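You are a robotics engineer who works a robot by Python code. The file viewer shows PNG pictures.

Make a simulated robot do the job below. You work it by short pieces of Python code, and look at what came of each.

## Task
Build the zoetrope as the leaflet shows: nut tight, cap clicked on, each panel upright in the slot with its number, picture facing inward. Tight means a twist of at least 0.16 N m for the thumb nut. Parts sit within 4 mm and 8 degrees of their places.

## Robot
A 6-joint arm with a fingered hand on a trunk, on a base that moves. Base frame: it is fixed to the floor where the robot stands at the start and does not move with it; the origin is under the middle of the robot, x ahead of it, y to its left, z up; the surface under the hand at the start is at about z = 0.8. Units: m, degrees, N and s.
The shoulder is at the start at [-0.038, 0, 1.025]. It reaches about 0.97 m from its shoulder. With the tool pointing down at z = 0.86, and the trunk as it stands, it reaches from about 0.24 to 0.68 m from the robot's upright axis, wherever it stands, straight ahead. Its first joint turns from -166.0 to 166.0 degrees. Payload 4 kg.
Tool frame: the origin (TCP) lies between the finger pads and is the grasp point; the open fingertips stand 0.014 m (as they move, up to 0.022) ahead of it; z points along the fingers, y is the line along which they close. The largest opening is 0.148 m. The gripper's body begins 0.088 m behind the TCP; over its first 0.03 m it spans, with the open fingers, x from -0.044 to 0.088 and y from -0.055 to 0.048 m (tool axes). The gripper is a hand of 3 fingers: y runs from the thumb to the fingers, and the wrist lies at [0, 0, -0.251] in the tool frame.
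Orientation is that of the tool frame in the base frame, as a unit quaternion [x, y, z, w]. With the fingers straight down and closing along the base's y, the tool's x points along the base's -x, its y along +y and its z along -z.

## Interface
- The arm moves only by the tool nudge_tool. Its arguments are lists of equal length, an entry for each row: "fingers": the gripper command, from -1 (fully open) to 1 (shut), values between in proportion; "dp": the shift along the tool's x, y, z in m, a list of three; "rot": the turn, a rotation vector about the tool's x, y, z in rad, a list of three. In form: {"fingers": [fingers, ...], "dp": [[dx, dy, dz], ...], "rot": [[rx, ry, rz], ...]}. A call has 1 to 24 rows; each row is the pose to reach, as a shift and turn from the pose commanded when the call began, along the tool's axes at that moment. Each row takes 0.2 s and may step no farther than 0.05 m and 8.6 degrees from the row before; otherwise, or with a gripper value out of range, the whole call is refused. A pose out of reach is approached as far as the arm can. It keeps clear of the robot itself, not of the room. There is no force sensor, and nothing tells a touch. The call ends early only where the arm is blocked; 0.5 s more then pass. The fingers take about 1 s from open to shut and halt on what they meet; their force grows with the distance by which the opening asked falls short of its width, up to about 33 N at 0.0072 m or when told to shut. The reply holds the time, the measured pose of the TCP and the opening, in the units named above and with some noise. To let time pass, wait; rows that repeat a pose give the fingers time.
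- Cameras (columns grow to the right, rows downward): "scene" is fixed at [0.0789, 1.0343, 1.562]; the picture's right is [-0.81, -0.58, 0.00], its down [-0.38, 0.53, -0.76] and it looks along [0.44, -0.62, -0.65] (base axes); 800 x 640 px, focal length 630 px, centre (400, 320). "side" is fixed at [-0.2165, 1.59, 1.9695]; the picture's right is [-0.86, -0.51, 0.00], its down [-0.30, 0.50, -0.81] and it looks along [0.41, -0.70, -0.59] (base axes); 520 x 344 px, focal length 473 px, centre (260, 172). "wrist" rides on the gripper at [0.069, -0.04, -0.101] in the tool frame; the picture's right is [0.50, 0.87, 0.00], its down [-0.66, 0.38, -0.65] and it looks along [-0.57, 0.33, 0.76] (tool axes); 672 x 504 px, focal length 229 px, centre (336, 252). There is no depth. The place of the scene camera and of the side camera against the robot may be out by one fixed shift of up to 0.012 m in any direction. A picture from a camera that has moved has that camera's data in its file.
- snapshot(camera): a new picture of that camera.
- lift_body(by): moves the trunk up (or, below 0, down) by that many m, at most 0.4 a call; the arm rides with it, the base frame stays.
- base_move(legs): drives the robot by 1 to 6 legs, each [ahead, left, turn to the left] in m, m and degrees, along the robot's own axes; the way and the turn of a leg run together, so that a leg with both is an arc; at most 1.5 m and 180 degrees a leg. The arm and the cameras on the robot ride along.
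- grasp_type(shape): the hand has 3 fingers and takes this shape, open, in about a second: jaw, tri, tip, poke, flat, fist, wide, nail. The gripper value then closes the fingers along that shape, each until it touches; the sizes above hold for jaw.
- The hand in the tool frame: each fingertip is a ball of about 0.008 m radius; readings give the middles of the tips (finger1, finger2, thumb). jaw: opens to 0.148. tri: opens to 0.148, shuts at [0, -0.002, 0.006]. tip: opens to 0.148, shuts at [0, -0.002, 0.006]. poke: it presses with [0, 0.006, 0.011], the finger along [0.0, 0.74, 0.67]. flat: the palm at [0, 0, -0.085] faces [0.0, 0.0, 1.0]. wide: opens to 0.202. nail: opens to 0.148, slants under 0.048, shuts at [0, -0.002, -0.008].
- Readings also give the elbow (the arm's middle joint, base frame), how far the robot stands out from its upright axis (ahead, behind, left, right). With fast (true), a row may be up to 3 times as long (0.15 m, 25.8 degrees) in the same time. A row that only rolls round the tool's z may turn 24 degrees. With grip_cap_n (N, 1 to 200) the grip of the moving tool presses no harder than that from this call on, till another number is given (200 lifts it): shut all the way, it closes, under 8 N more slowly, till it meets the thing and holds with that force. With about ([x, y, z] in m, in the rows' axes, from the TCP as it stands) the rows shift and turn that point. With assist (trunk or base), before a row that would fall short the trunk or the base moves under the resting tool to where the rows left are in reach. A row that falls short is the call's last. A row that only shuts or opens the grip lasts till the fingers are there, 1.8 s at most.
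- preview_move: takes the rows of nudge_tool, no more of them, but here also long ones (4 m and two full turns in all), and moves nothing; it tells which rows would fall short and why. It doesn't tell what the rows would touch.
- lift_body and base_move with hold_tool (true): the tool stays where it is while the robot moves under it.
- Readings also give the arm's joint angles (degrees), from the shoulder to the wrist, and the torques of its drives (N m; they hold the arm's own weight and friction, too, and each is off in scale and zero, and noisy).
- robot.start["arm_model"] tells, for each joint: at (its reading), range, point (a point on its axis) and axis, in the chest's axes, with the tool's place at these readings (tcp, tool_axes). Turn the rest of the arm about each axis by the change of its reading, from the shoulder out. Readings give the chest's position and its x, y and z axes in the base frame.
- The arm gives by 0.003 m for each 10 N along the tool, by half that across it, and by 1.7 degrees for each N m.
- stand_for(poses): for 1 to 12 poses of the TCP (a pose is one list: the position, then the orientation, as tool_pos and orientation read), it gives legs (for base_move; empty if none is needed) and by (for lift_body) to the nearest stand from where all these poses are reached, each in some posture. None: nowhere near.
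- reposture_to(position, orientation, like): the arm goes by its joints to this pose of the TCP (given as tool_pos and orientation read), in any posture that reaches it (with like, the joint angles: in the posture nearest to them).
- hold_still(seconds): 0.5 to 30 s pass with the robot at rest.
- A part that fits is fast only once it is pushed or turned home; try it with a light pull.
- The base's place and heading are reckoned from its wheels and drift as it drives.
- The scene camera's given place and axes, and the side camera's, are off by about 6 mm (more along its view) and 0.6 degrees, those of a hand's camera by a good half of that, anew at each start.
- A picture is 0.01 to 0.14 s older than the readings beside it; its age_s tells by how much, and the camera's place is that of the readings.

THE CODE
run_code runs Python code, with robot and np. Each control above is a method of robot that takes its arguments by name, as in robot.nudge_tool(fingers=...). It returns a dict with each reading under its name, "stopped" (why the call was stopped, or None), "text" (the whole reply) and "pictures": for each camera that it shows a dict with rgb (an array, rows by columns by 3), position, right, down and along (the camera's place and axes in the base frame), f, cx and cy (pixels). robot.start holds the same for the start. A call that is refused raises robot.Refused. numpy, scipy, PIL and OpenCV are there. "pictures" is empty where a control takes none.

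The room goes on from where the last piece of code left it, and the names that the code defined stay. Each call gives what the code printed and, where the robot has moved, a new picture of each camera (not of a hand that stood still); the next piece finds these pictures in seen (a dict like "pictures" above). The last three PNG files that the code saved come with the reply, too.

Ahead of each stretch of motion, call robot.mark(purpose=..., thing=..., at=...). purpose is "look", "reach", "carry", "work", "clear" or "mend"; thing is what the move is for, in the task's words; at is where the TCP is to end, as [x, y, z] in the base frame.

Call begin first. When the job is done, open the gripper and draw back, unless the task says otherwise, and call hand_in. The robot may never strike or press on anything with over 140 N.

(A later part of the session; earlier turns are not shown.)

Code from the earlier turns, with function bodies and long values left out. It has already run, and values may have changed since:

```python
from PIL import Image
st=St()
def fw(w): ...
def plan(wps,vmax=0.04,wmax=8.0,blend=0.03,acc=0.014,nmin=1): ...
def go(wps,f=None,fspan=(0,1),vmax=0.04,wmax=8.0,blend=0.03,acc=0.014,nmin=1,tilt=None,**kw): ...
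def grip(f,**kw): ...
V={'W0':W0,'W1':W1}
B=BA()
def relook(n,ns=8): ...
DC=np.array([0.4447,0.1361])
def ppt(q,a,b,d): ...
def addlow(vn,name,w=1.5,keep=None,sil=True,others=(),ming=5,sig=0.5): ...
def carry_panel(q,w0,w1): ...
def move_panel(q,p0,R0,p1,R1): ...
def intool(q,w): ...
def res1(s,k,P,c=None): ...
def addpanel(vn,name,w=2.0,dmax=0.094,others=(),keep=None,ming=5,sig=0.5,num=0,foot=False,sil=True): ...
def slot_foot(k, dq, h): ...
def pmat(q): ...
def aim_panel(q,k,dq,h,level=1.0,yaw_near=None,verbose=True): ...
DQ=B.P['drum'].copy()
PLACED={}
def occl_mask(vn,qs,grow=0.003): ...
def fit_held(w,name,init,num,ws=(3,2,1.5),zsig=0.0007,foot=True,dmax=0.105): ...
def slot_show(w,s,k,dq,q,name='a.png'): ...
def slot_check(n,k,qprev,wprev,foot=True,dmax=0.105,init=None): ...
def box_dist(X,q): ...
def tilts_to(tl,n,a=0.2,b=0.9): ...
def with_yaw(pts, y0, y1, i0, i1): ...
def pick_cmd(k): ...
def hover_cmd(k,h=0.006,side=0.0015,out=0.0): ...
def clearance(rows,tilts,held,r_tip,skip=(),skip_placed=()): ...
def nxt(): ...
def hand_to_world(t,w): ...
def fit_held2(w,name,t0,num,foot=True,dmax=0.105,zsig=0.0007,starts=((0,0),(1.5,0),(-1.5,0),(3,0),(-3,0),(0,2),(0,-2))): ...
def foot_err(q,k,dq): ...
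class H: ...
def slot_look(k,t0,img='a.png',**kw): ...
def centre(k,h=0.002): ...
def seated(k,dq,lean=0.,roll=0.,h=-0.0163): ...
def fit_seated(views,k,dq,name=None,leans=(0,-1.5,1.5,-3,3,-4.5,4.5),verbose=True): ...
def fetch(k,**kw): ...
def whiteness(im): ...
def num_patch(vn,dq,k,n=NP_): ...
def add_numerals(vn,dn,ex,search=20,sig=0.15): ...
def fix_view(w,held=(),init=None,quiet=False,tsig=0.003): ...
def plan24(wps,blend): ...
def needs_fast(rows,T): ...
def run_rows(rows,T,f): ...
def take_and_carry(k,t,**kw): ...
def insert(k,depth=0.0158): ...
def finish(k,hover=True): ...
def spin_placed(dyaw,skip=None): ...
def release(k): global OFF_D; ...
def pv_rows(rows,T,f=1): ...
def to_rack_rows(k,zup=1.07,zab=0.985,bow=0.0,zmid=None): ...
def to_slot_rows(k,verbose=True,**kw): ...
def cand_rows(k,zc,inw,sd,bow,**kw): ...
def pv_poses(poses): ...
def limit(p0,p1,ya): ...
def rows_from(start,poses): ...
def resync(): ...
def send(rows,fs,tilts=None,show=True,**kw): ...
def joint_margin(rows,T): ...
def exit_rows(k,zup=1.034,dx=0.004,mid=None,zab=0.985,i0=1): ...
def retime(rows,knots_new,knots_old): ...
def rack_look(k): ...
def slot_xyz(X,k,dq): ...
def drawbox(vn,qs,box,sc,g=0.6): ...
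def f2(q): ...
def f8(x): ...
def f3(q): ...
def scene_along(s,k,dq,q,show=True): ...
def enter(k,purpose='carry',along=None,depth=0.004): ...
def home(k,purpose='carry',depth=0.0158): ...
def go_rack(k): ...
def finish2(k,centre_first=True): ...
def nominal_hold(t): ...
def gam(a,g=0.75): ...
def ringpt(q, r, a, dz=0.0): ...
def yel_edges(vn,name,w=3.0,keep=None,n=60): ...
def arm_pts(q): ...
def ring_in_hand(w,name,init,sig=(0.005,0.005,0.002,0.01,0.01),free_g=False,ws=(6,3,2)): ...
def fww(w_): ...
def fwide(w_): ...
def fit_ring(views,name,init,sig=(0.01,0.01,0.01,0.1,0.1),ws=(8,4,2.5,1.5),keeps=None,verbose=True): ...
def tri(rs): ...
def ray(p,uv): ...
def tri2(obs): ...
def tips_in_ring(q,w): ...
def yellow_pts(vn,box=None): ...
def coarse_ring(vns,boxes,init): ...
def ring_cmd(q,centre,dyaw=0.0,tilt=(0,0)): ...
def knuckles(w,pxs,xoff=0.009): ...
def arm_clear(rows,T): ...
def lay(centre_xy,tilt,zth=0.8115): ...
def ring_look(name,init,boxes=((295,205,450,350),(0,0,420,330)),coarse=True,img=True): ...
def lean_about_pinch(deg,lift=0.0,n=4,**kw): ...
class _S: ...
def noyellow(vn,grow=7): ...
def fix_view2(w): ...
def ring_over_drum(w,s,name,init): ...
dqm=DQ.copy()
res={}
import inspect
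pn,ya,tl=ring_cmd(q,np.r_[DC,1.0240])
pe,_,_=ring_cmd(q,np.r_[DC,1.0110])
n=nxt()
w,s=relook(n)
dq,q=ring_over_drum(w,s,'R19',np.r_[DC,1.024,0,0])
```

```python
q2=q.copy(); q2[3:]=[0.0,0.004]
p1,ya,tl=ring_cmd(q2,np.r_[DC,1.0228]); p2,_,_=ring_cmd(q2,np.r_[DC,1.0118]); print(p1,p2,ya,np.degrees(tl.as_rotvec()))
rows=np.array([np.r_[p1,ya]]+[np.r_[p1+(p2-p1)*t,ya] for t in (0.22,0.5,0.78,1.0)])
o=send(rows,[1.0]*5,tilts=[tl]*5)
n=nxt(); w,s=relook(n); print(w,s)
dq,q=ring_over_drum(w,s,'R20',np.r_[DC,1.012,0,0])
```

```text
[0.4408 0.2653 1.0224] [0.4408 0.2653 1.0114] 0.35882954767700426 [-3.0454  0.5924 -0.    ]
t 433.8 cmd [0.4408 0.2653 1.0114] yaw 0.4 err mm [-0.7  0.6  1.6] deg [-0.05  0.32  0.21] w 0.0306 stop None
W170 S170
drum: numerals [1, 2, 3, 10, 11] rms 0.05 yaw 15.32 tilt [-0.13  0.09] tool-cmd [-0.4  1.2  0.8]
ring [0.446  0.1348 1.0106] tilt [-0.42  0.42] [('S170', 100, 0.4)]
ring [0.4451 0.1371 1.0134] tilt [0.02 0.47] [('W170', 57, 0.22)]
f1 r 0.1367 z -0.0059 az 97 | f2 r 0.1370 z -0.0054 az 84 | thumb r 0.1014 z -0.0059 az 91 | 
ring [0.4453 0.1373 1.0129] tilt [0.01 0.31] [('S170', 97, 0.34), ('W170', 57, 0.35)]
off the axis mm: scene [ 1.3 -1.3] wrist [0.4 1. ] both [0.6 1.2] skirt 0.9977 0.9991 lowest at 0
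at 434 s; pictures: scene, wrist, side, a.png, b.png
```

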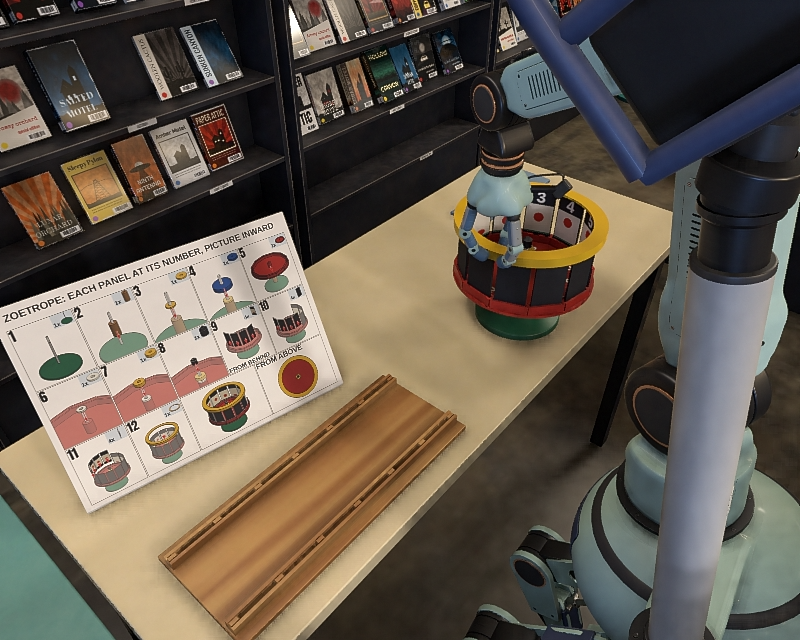

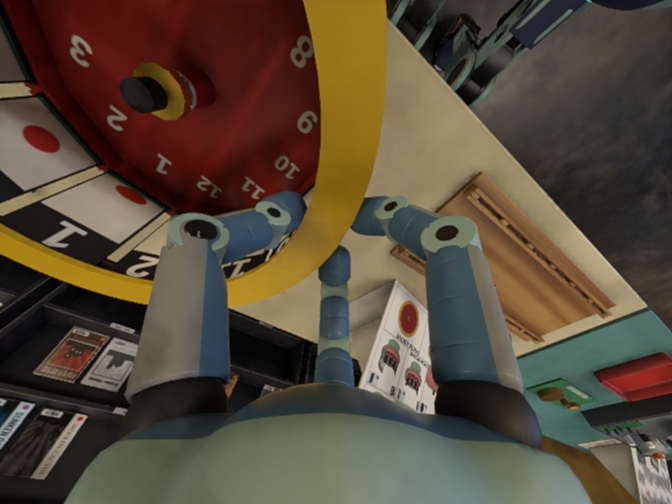

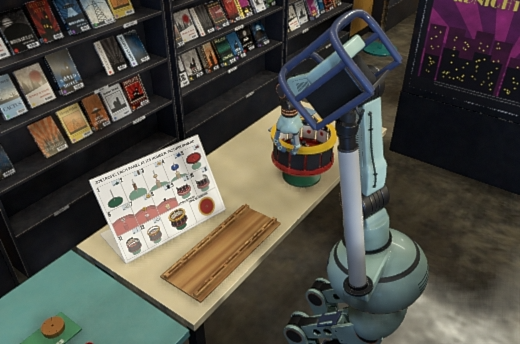

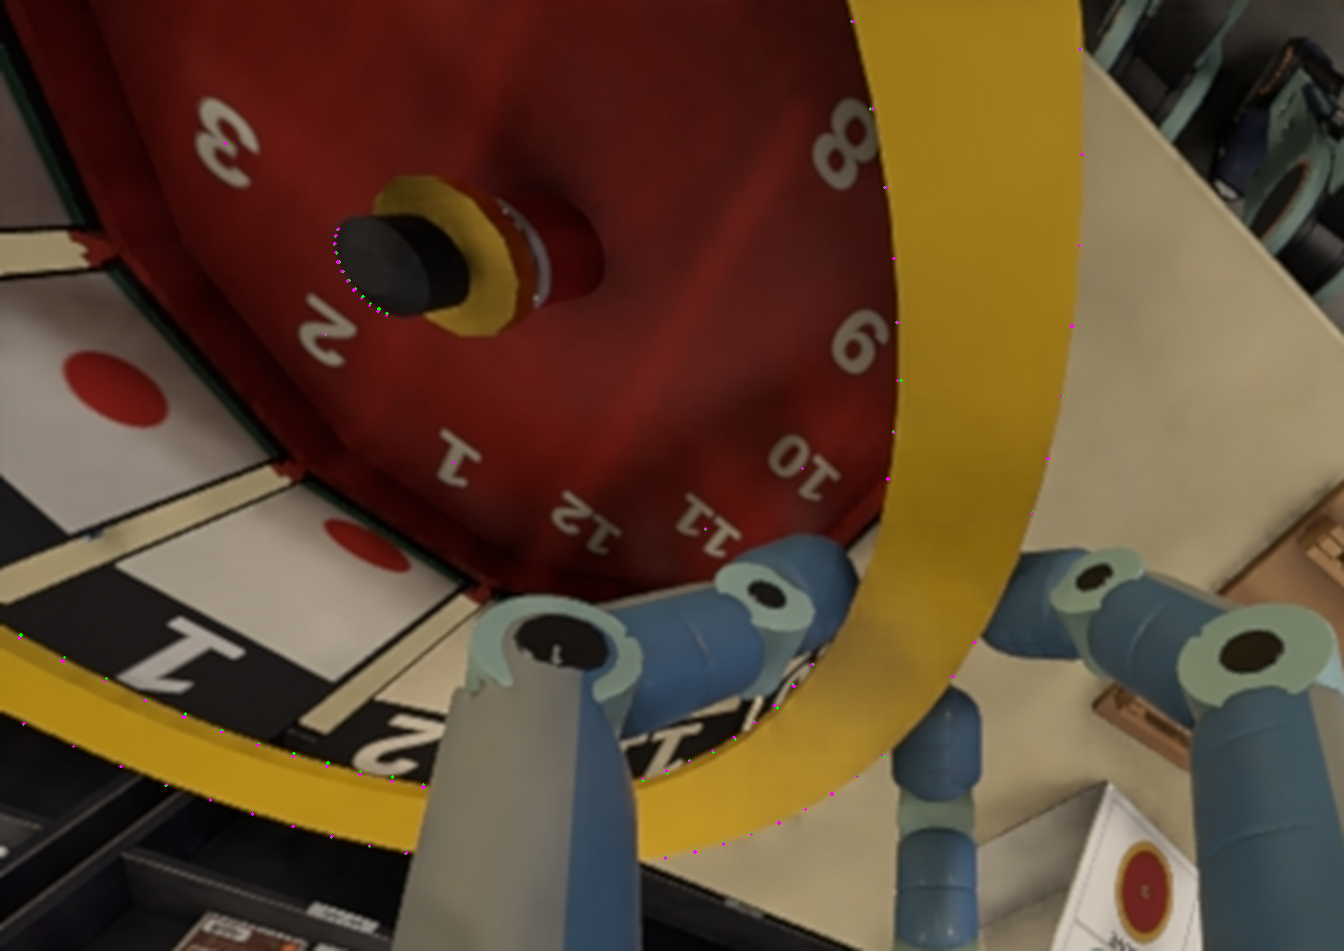

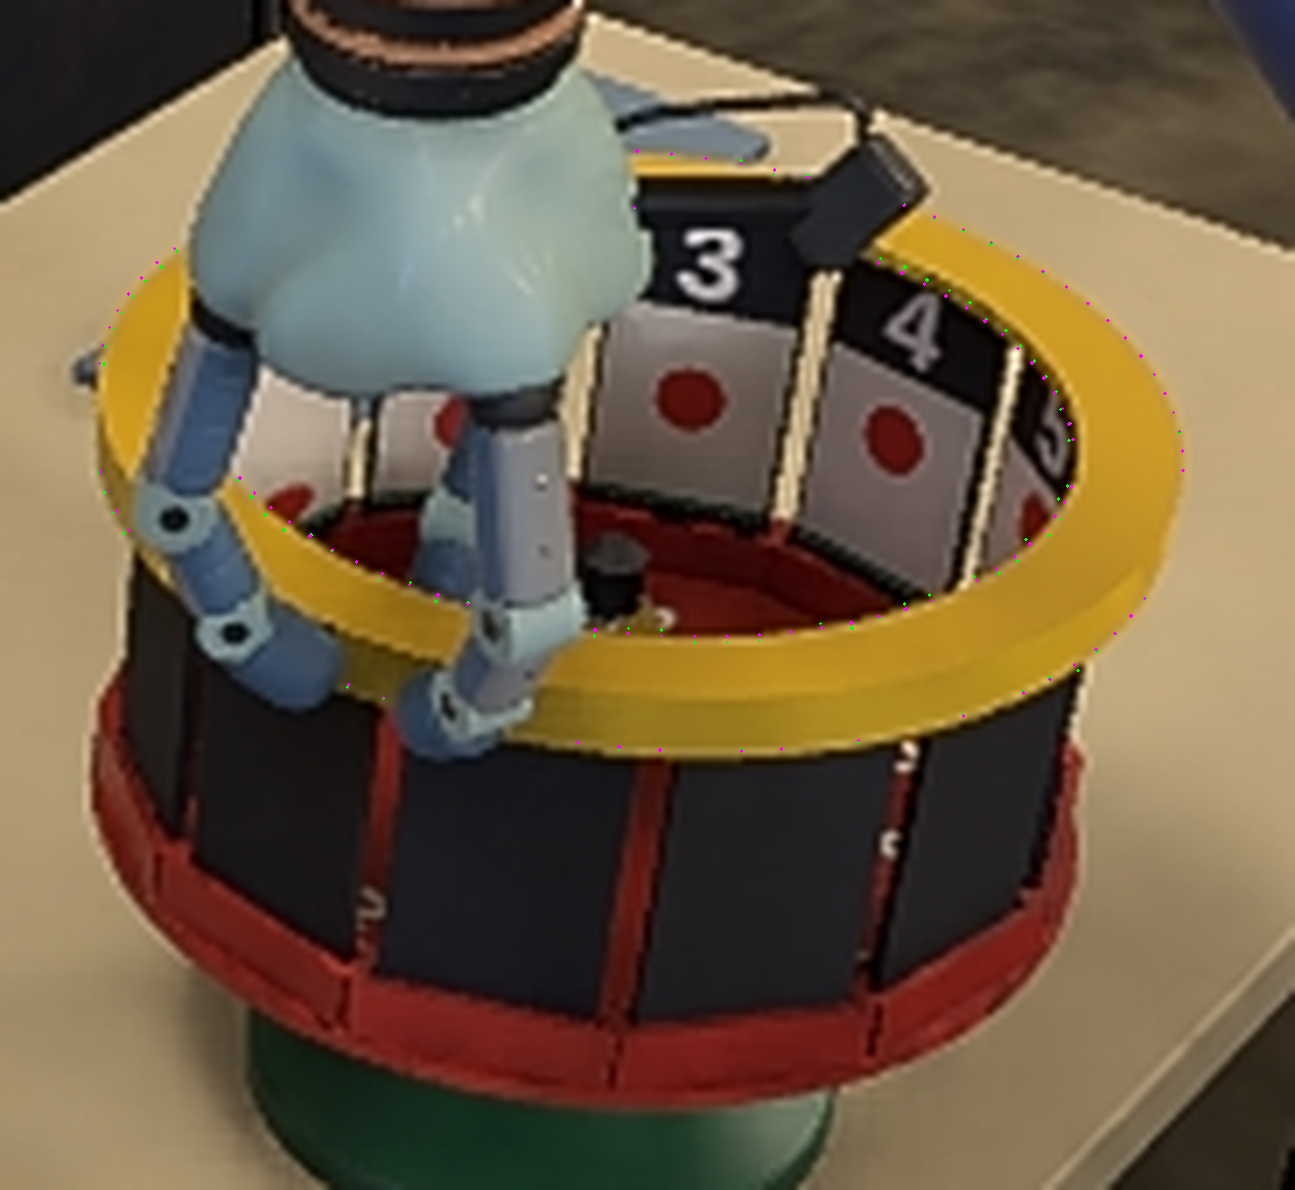

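```python
o_prev=st.last
p3=st.p+np.array([-0.0003,-0.0006,-0.0020])
o=send(np.array([np.r_[p3,st.yaw]]),[1.0])
for k in o:
    if 'torq' in k or 'joint' in k: print(k,np.round(o_prev[k],2),np.round(o[k],2))
n=nxt(); w,s=relook(n); print(w,s)
dq,q=ring_over_drum(w,s,'R21',np.r_[DC,1.012,0,0])
```

```text
t 434.3 cmd [0.4405 0.2647 1.0094] yaw 0.4 err mm [-0.1 -0.6 -0.3] deg [-0.05  0.21  0.21] w 0.0306 stop None
joint angles [  24.3   -7.5    0.   116.7    1.4   60.4 -115. ] [  24.4   -7.4    0.   116.9    1.5   60.1 -115.1]
joint torques [  1.06 -14.05   0.21  -6.94  -0.19  -0.04  -0.1 ] [  1.11 -15.59   0.31  -6.9   -0.1   -0.02  -0.05]
joints allow a turn about the tool's z of [280. -50.] [280. -50.]
W171 S171
drum: numerals [1, 2, 3, 9, 10, 11] rms 0.05 yaw 15.27 tilt [-0.14  0.12] tool-cmd [-0.8  1.1  1.3]
ring [0.4457 0.1345 1.0103] tilt [-0.23  0.21] [('S171', 96, 0.29)]
ring [0.4442 0.1364 1.0122] tilt [-0.1  -0.27] [('W171', 56, 0.33)]
f1 r 0.1367 z -0.0057 az 97 | f2 r 0.1370 z -0.0056 az 84 | thumb r 0.1014 z -0.0060 az 91 | 
ring [0.4445 0.1366 1.0119] tilt [-0.16 -0.33] [('S171', 94, 0.38), ('W171', 55, 0.29)]
off the axis mm: scene [ 1.  -1.6] wrist [-0.5  0.3] both [-0.2  0.5] skirt 0.9966 0.9983 lowest at 152
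at 434 s; pictures: scene, wrist, side, a.png, b.png
```

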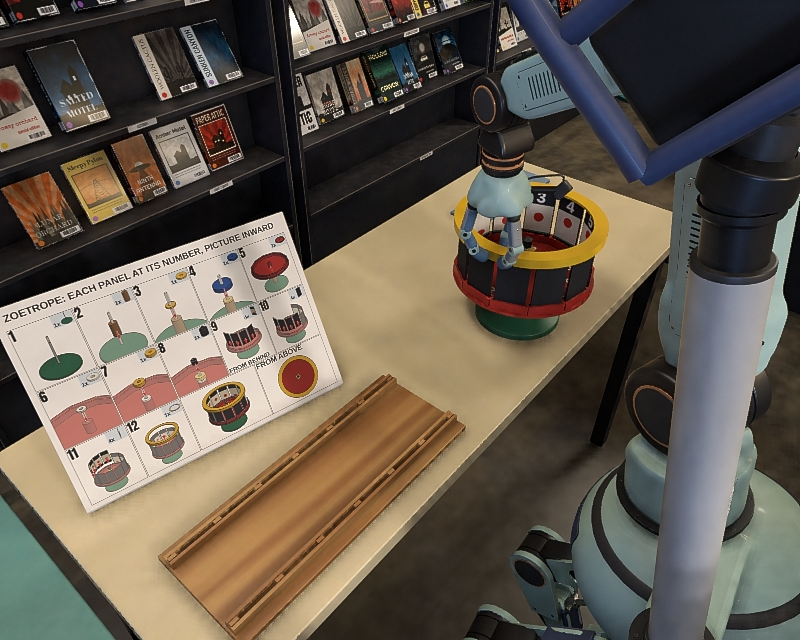

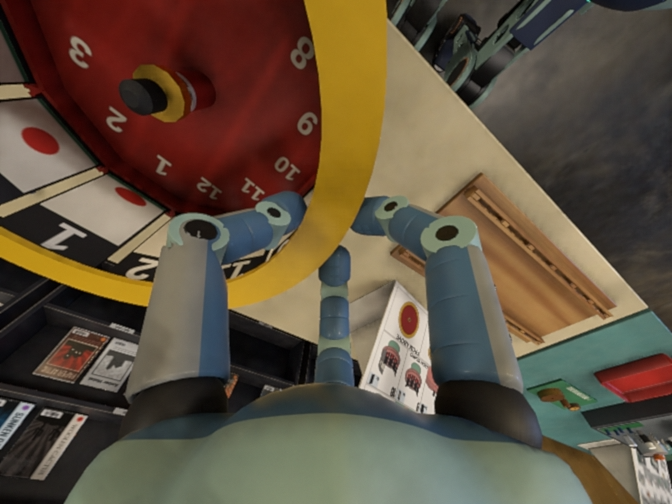

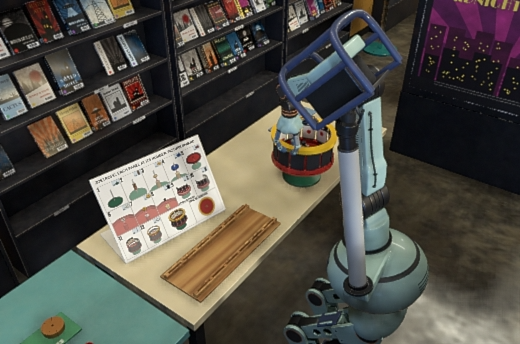

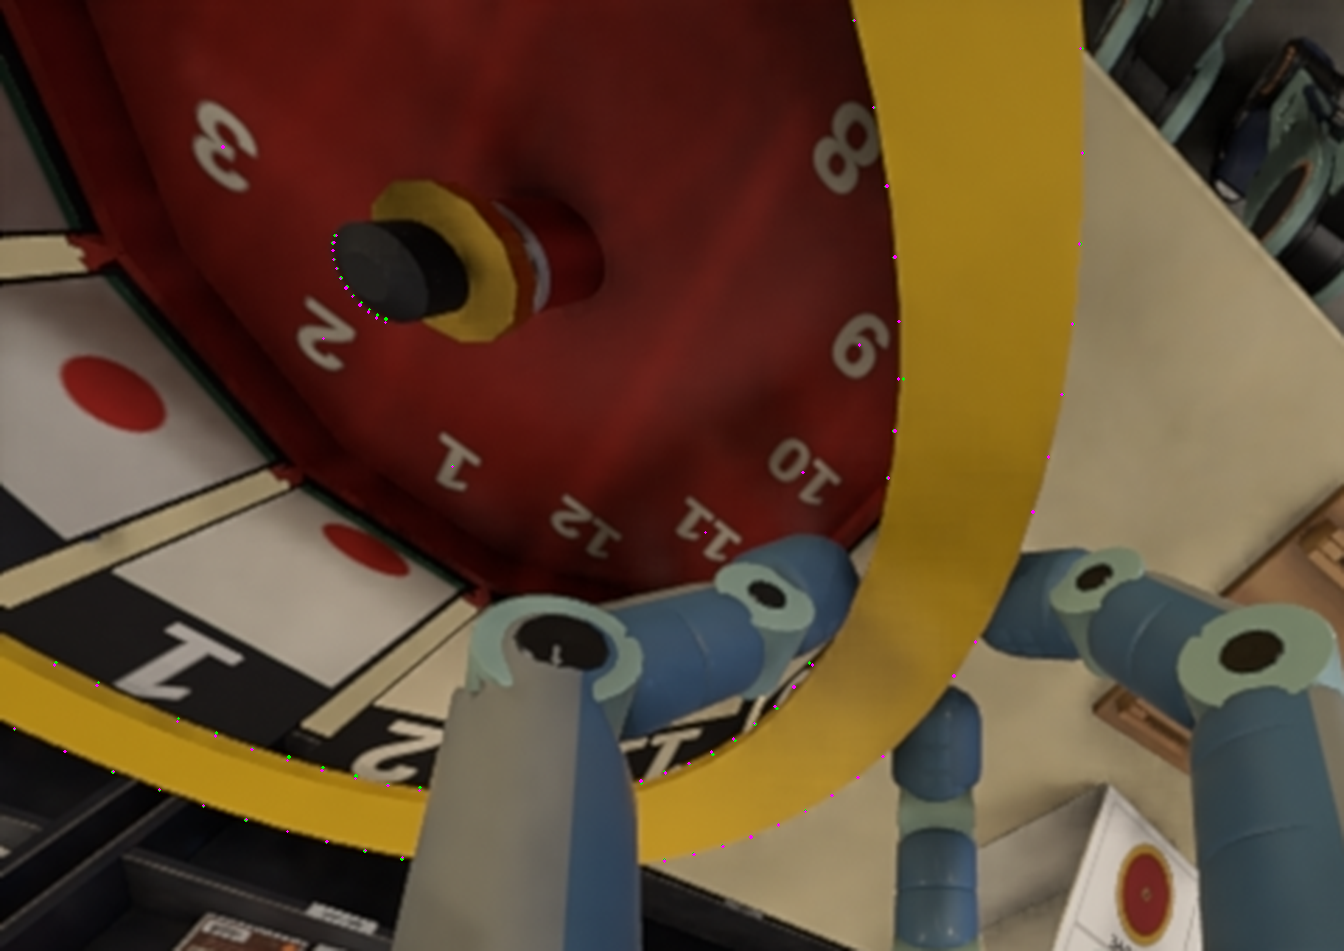

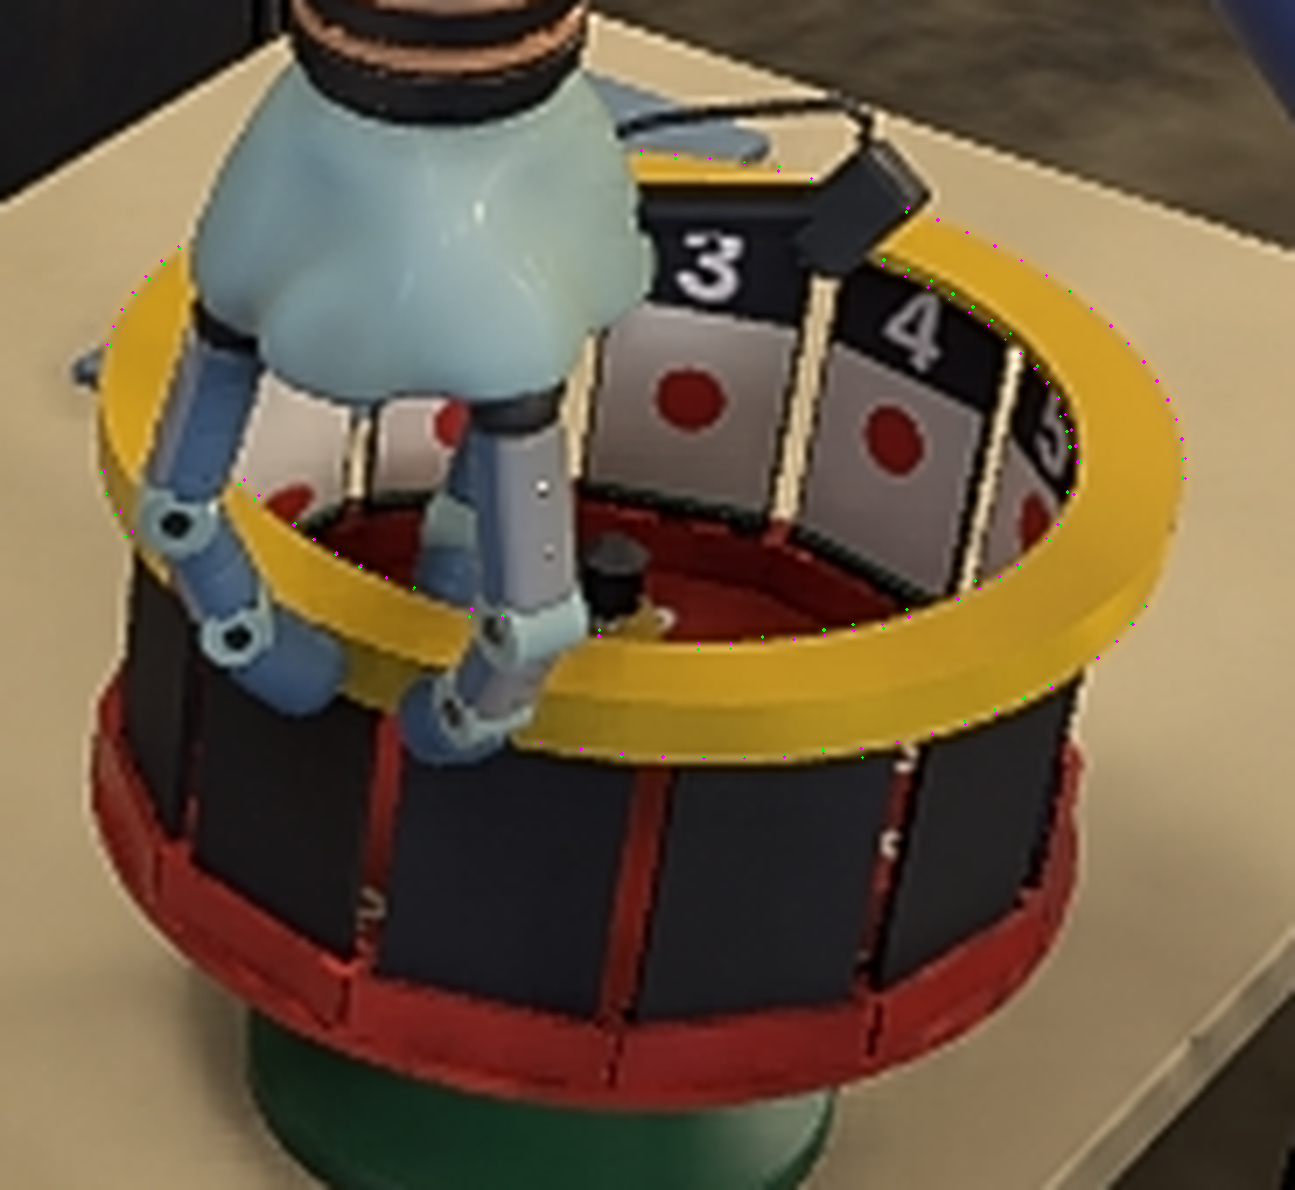

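```python
pA=st.p+np.array([0,0,0.04]); pB=np.array([0.4405,0.275,1.14])
rows=plan([(pA,st.yaw),(pB,st.yaw)],0.03,8.0,0.02,0.010,1); print(np.round(rows,4))
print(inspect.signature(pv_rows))
try: print(pv_rows(rows,st.tilt))
except Exception as e: print('pv',e)
```

```text
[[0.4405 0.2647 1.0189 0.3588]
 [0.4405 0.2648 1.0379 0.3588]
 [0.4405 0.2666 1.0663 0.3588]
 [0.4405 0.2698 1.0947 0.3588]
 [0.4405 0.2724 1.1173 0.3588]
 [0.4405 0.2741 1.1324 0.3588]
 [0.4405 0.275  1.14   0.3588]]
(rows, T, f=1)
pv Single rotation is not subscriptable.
at 434 s; pictures: none, as the robot has not moved
```

```python
print(pv_rows(rows,[st.tilt]*len(rows)))
```

```text
every row is in reach
fingertips at the last pose, as now bent (base frame): [[0.425, 0.283, 1.136], [0.456, 0.284, 1.135], [0.441, 0.249, 1.135]]
at 434 s; pictures: scene, wrist, side
```

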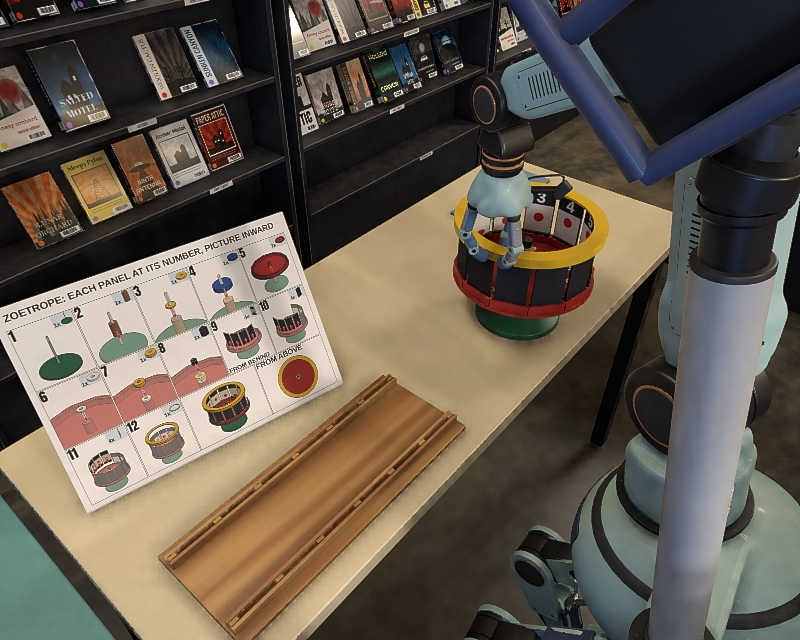

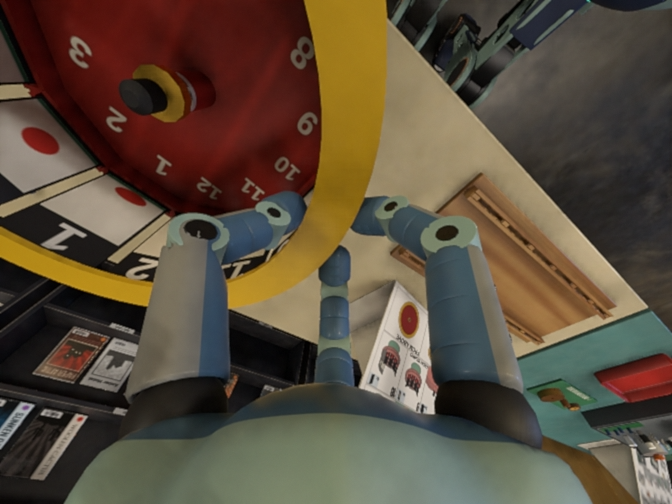

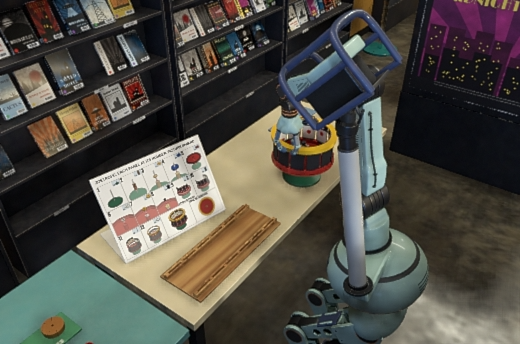

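```python
robot.mark(purpose='clear',thing='ring',at=[0.4405,0.275,1.14])
f0=fw(0.062)
o=grip(f0)
fs=[f0,f0,f0-0.2,f0-0.5,-0.7,-1,-1]
o=send(rows,fs,tilts=[st.tilt]*len(rows))
n=nxt(); w,s=relook(n); print(w,s)
Image.fromarray(V[s]['rgb'].astype(np.uint8)).crop((430,150,640,350)).resize((1260,1200),Image.BICUBIC).save('b.png')
Image.fromarray(V[w]['rgb'].astype(np.uint8)).crop((0,0,450,330)).resize((1350,990),Image.BICUBIC).save('a.png')
```

```text
t 435.5 cmd [0.4405 0.2647 1.0094] yaw 0.4 err mm [ 0.  -0.6 -0.3] deg [-0.05  0.21  0.21] w 0.0623 stop None
t 437.4 cmd [0.4405 0.275  1.14  ] yaw 0.4 err mm [-0.1 -1.4 -2.3] deg [-0.05  0.21  0.21] w 0.1452 stop None
W172 S172
at 437 s; pictures: scene, wrist, side, b.png, a.png
```

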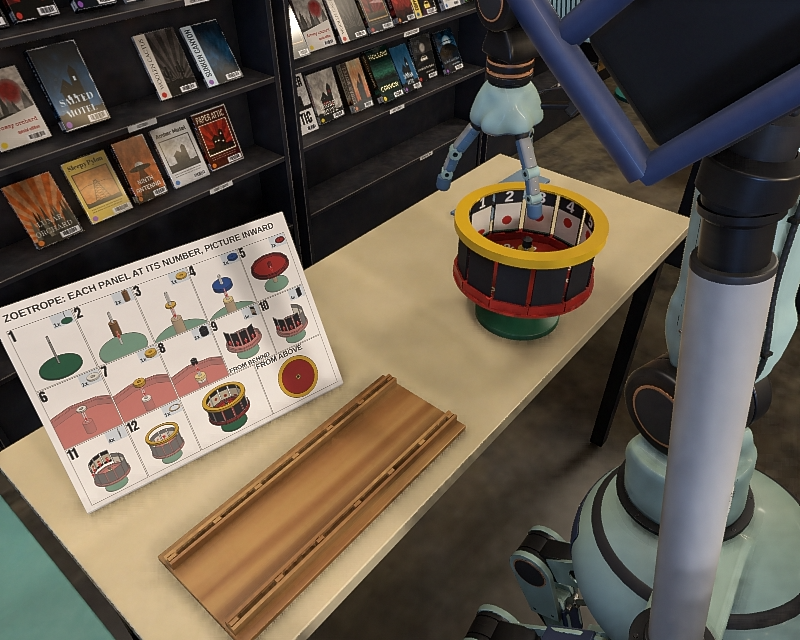

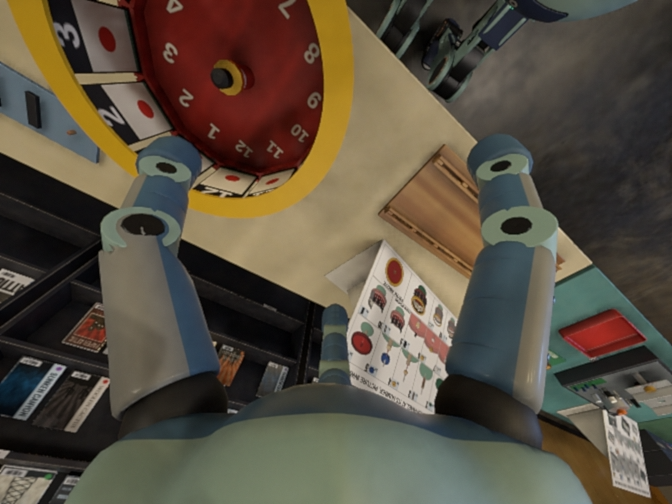

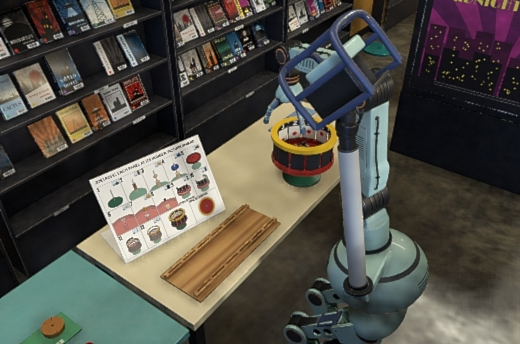

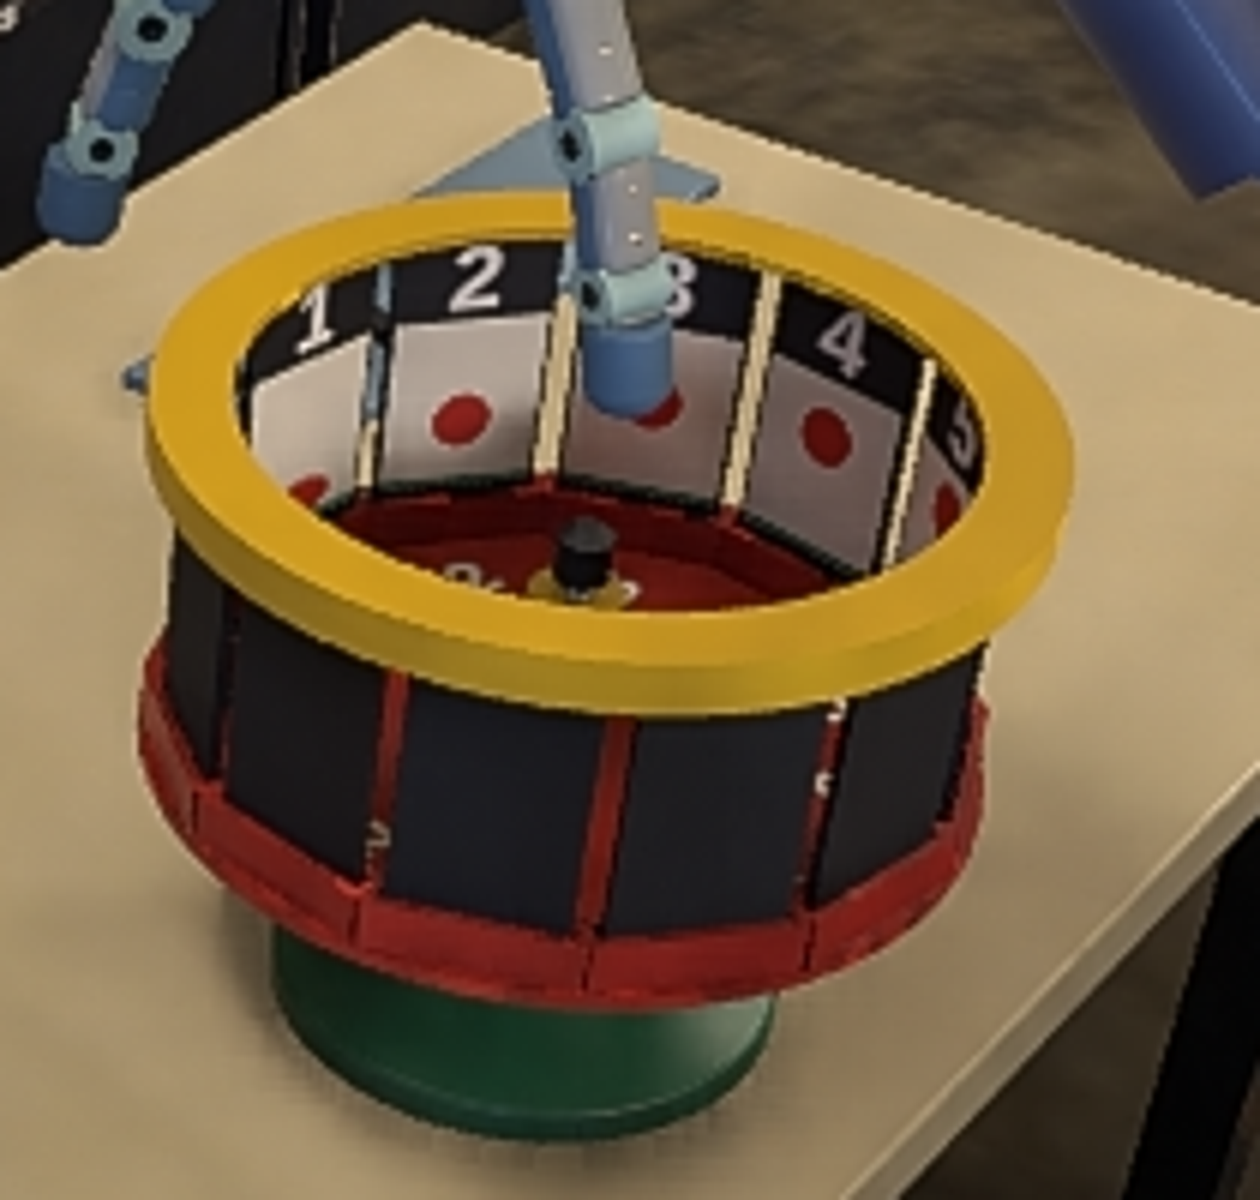

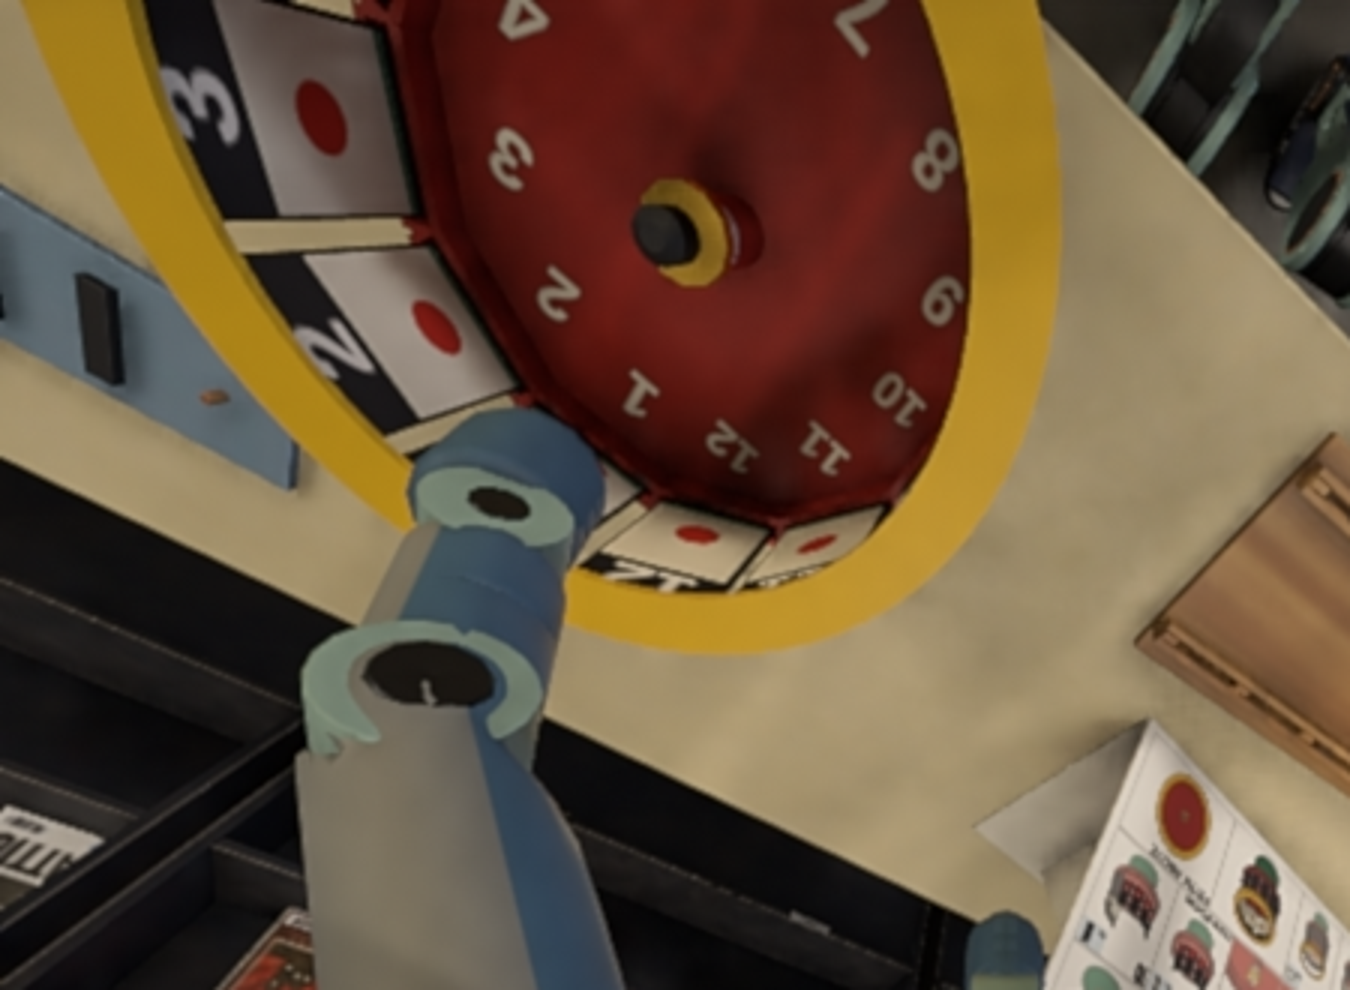

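```python
dq,q=ring_over_drum(w,s,'R22',np.r_[DC,1.012,0,0])
Image.fromarray(V[s]['rgb'].astype(np.uint8)).crop((0,200,350,520)).resize((1400,1280),Image.LANCZOS).save('c.png')
```

```text
drum: numerals [1, 2, 3, 10, 11, 12] rms 0.04 yaw 15.41 tilt [-0.18  0.08] tool-cmd [-1.7  1.1 -1.3]
ring [0.4453 0.1346 1.0098] tilt [-0.03  0.04] [('S172', 155, 0.3)]
ring [0.4446 0.1359 1.0119] tilt [0.22 0.31] [('W172', 79, 0.16)]
f1 r 0.1943 z 0.1175 az 113 | f2 r 0.1917 z 0.1180 az 70 | thumb r 0.0562 z 0.1250 az 93 | 
ring [0.4452 0.136  1.0107] tilt [-0.13  0.06] [('S172', 157, 0.41), ('W172', 81, 0.2)]
off the axis mm: scene [ 0.6 -1.5] wrist [-0.1 -0.2] both [ 0.5 -0.1] skirt 0.9959 0.9966 lowest at 66
at 437 s; pictures: a.png, b.png, c.png
```

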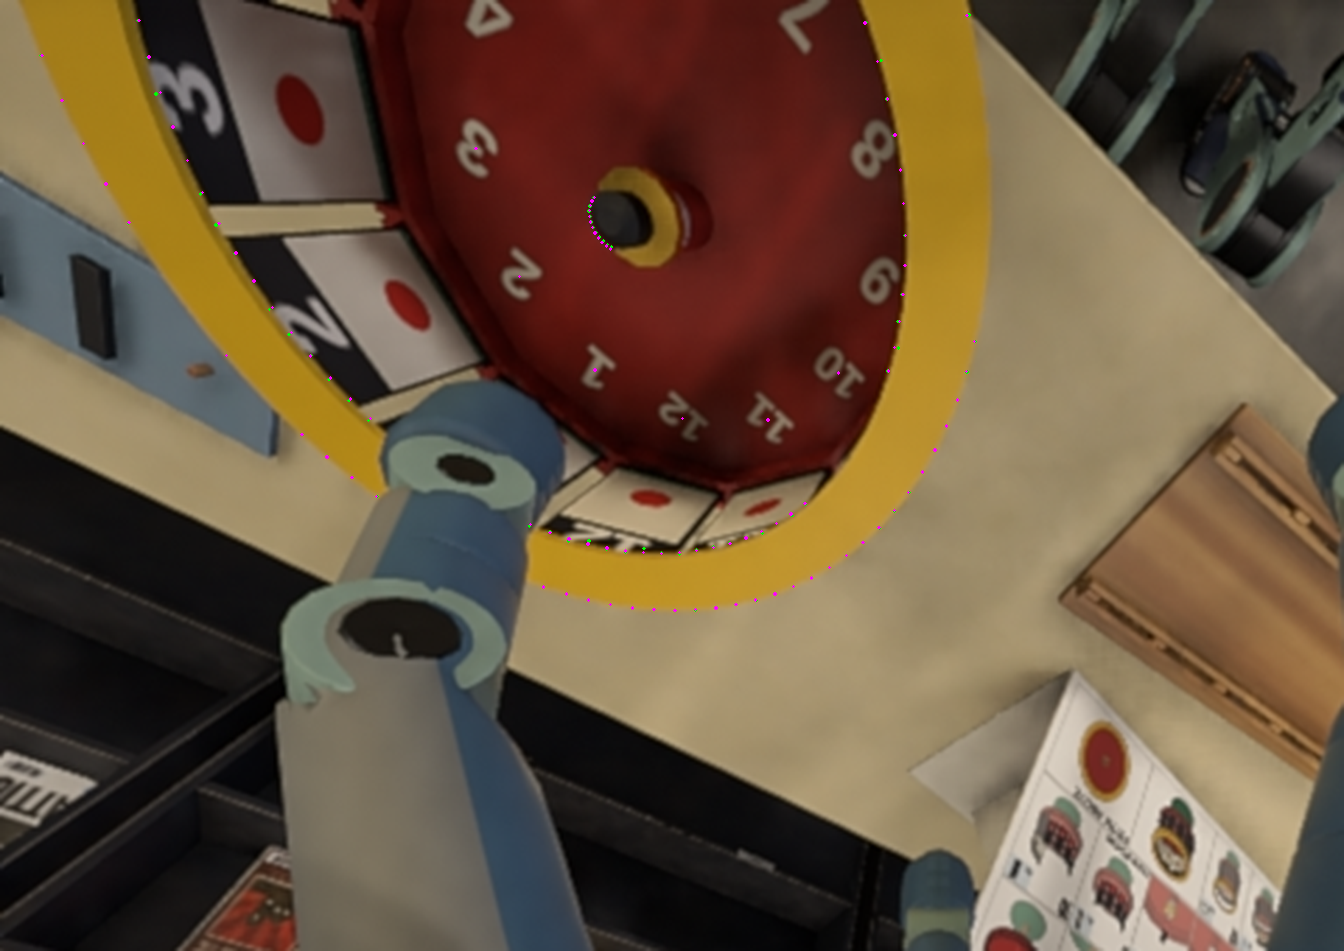

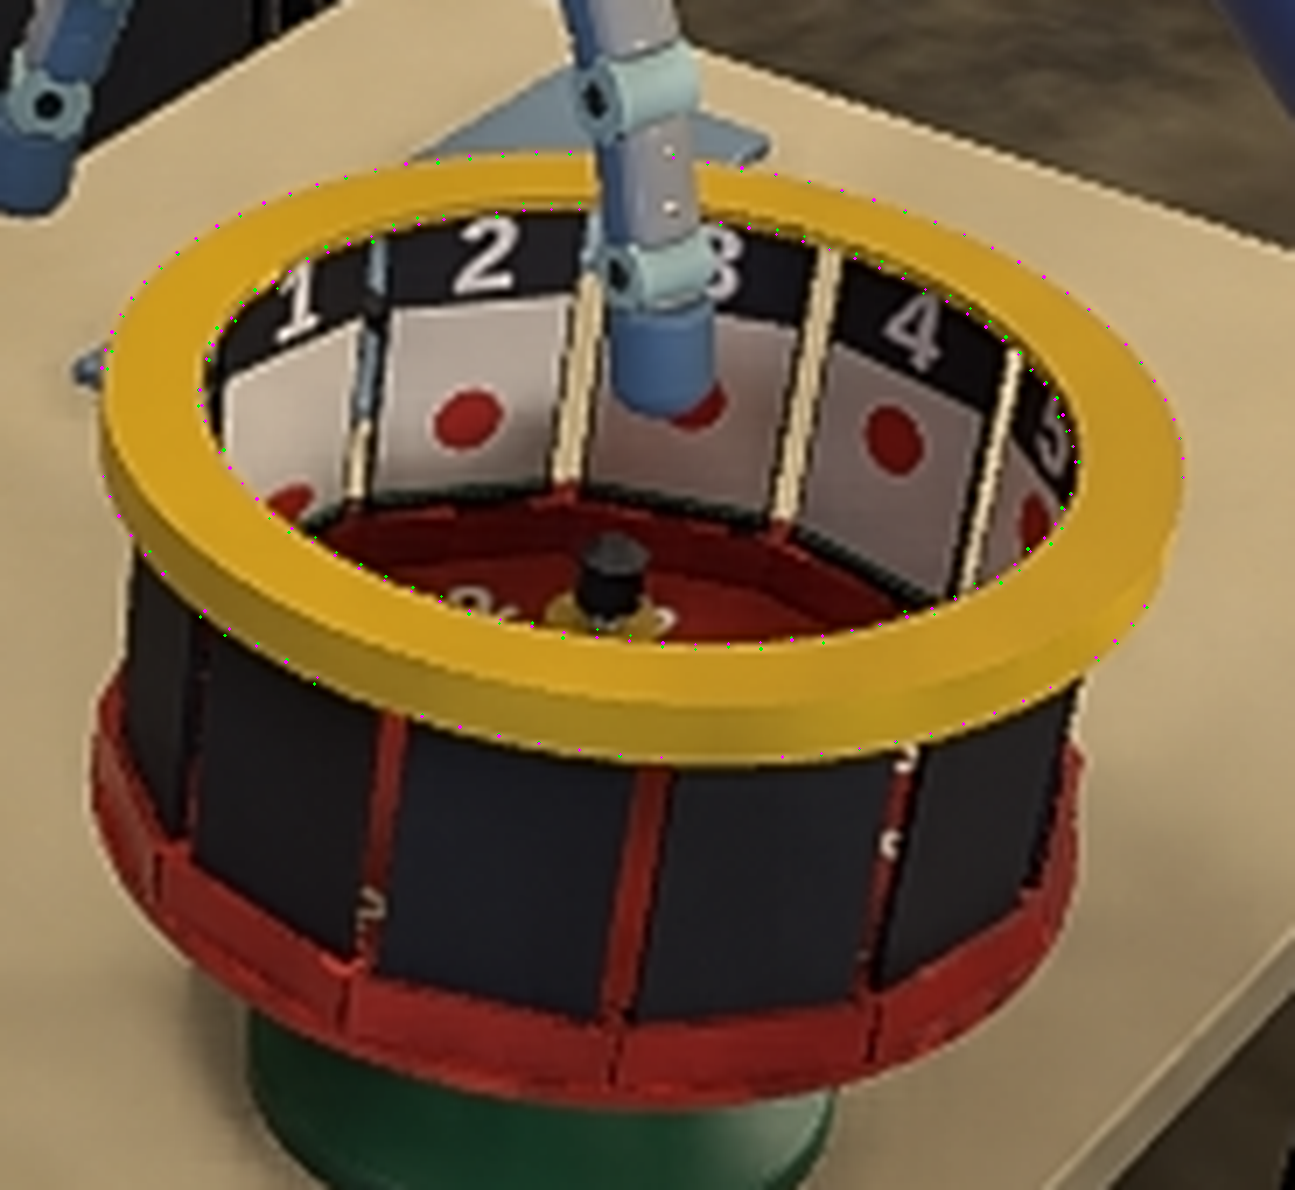

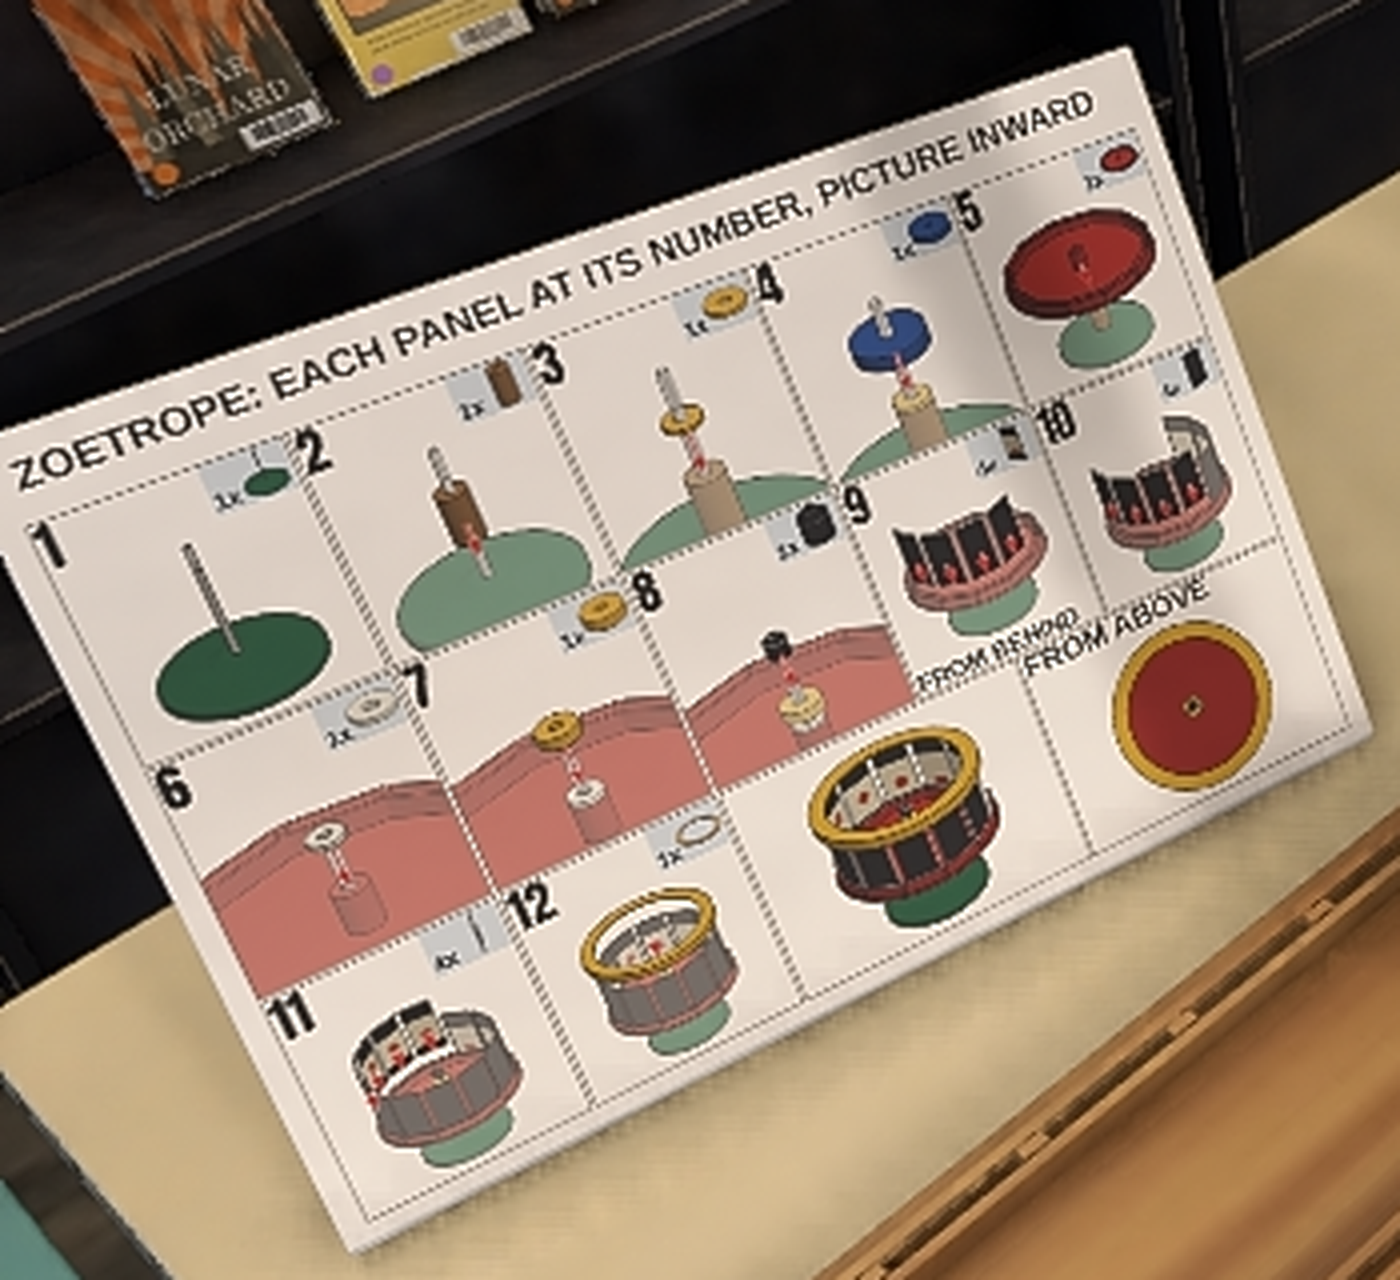

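```python
a0=robot.start['pictures']['scene']['rgb']; a1=V[s]['rgb'].astype(np.uint8)
Image.fromarray(np.hstack([a0,a1])).save('a.png')
b0=robot.start['pictures']['side']['rgb']; b1=robot.snapshot(camera='side')['pictures']['side']['rgb']
Image.fromarray(np.hstack([b0,b1])).resize((1820,602),Image.BICUBIC).save('b.png')
d=np.abs(a0.astype(float)-a1.astype(float)).mean(2); Image.fromarray(np.clip(d*4,0,255).astype(np.uint8)).save('c.png')
```

```text
at 437 s; pictures: a.png, b.png, c.png
```

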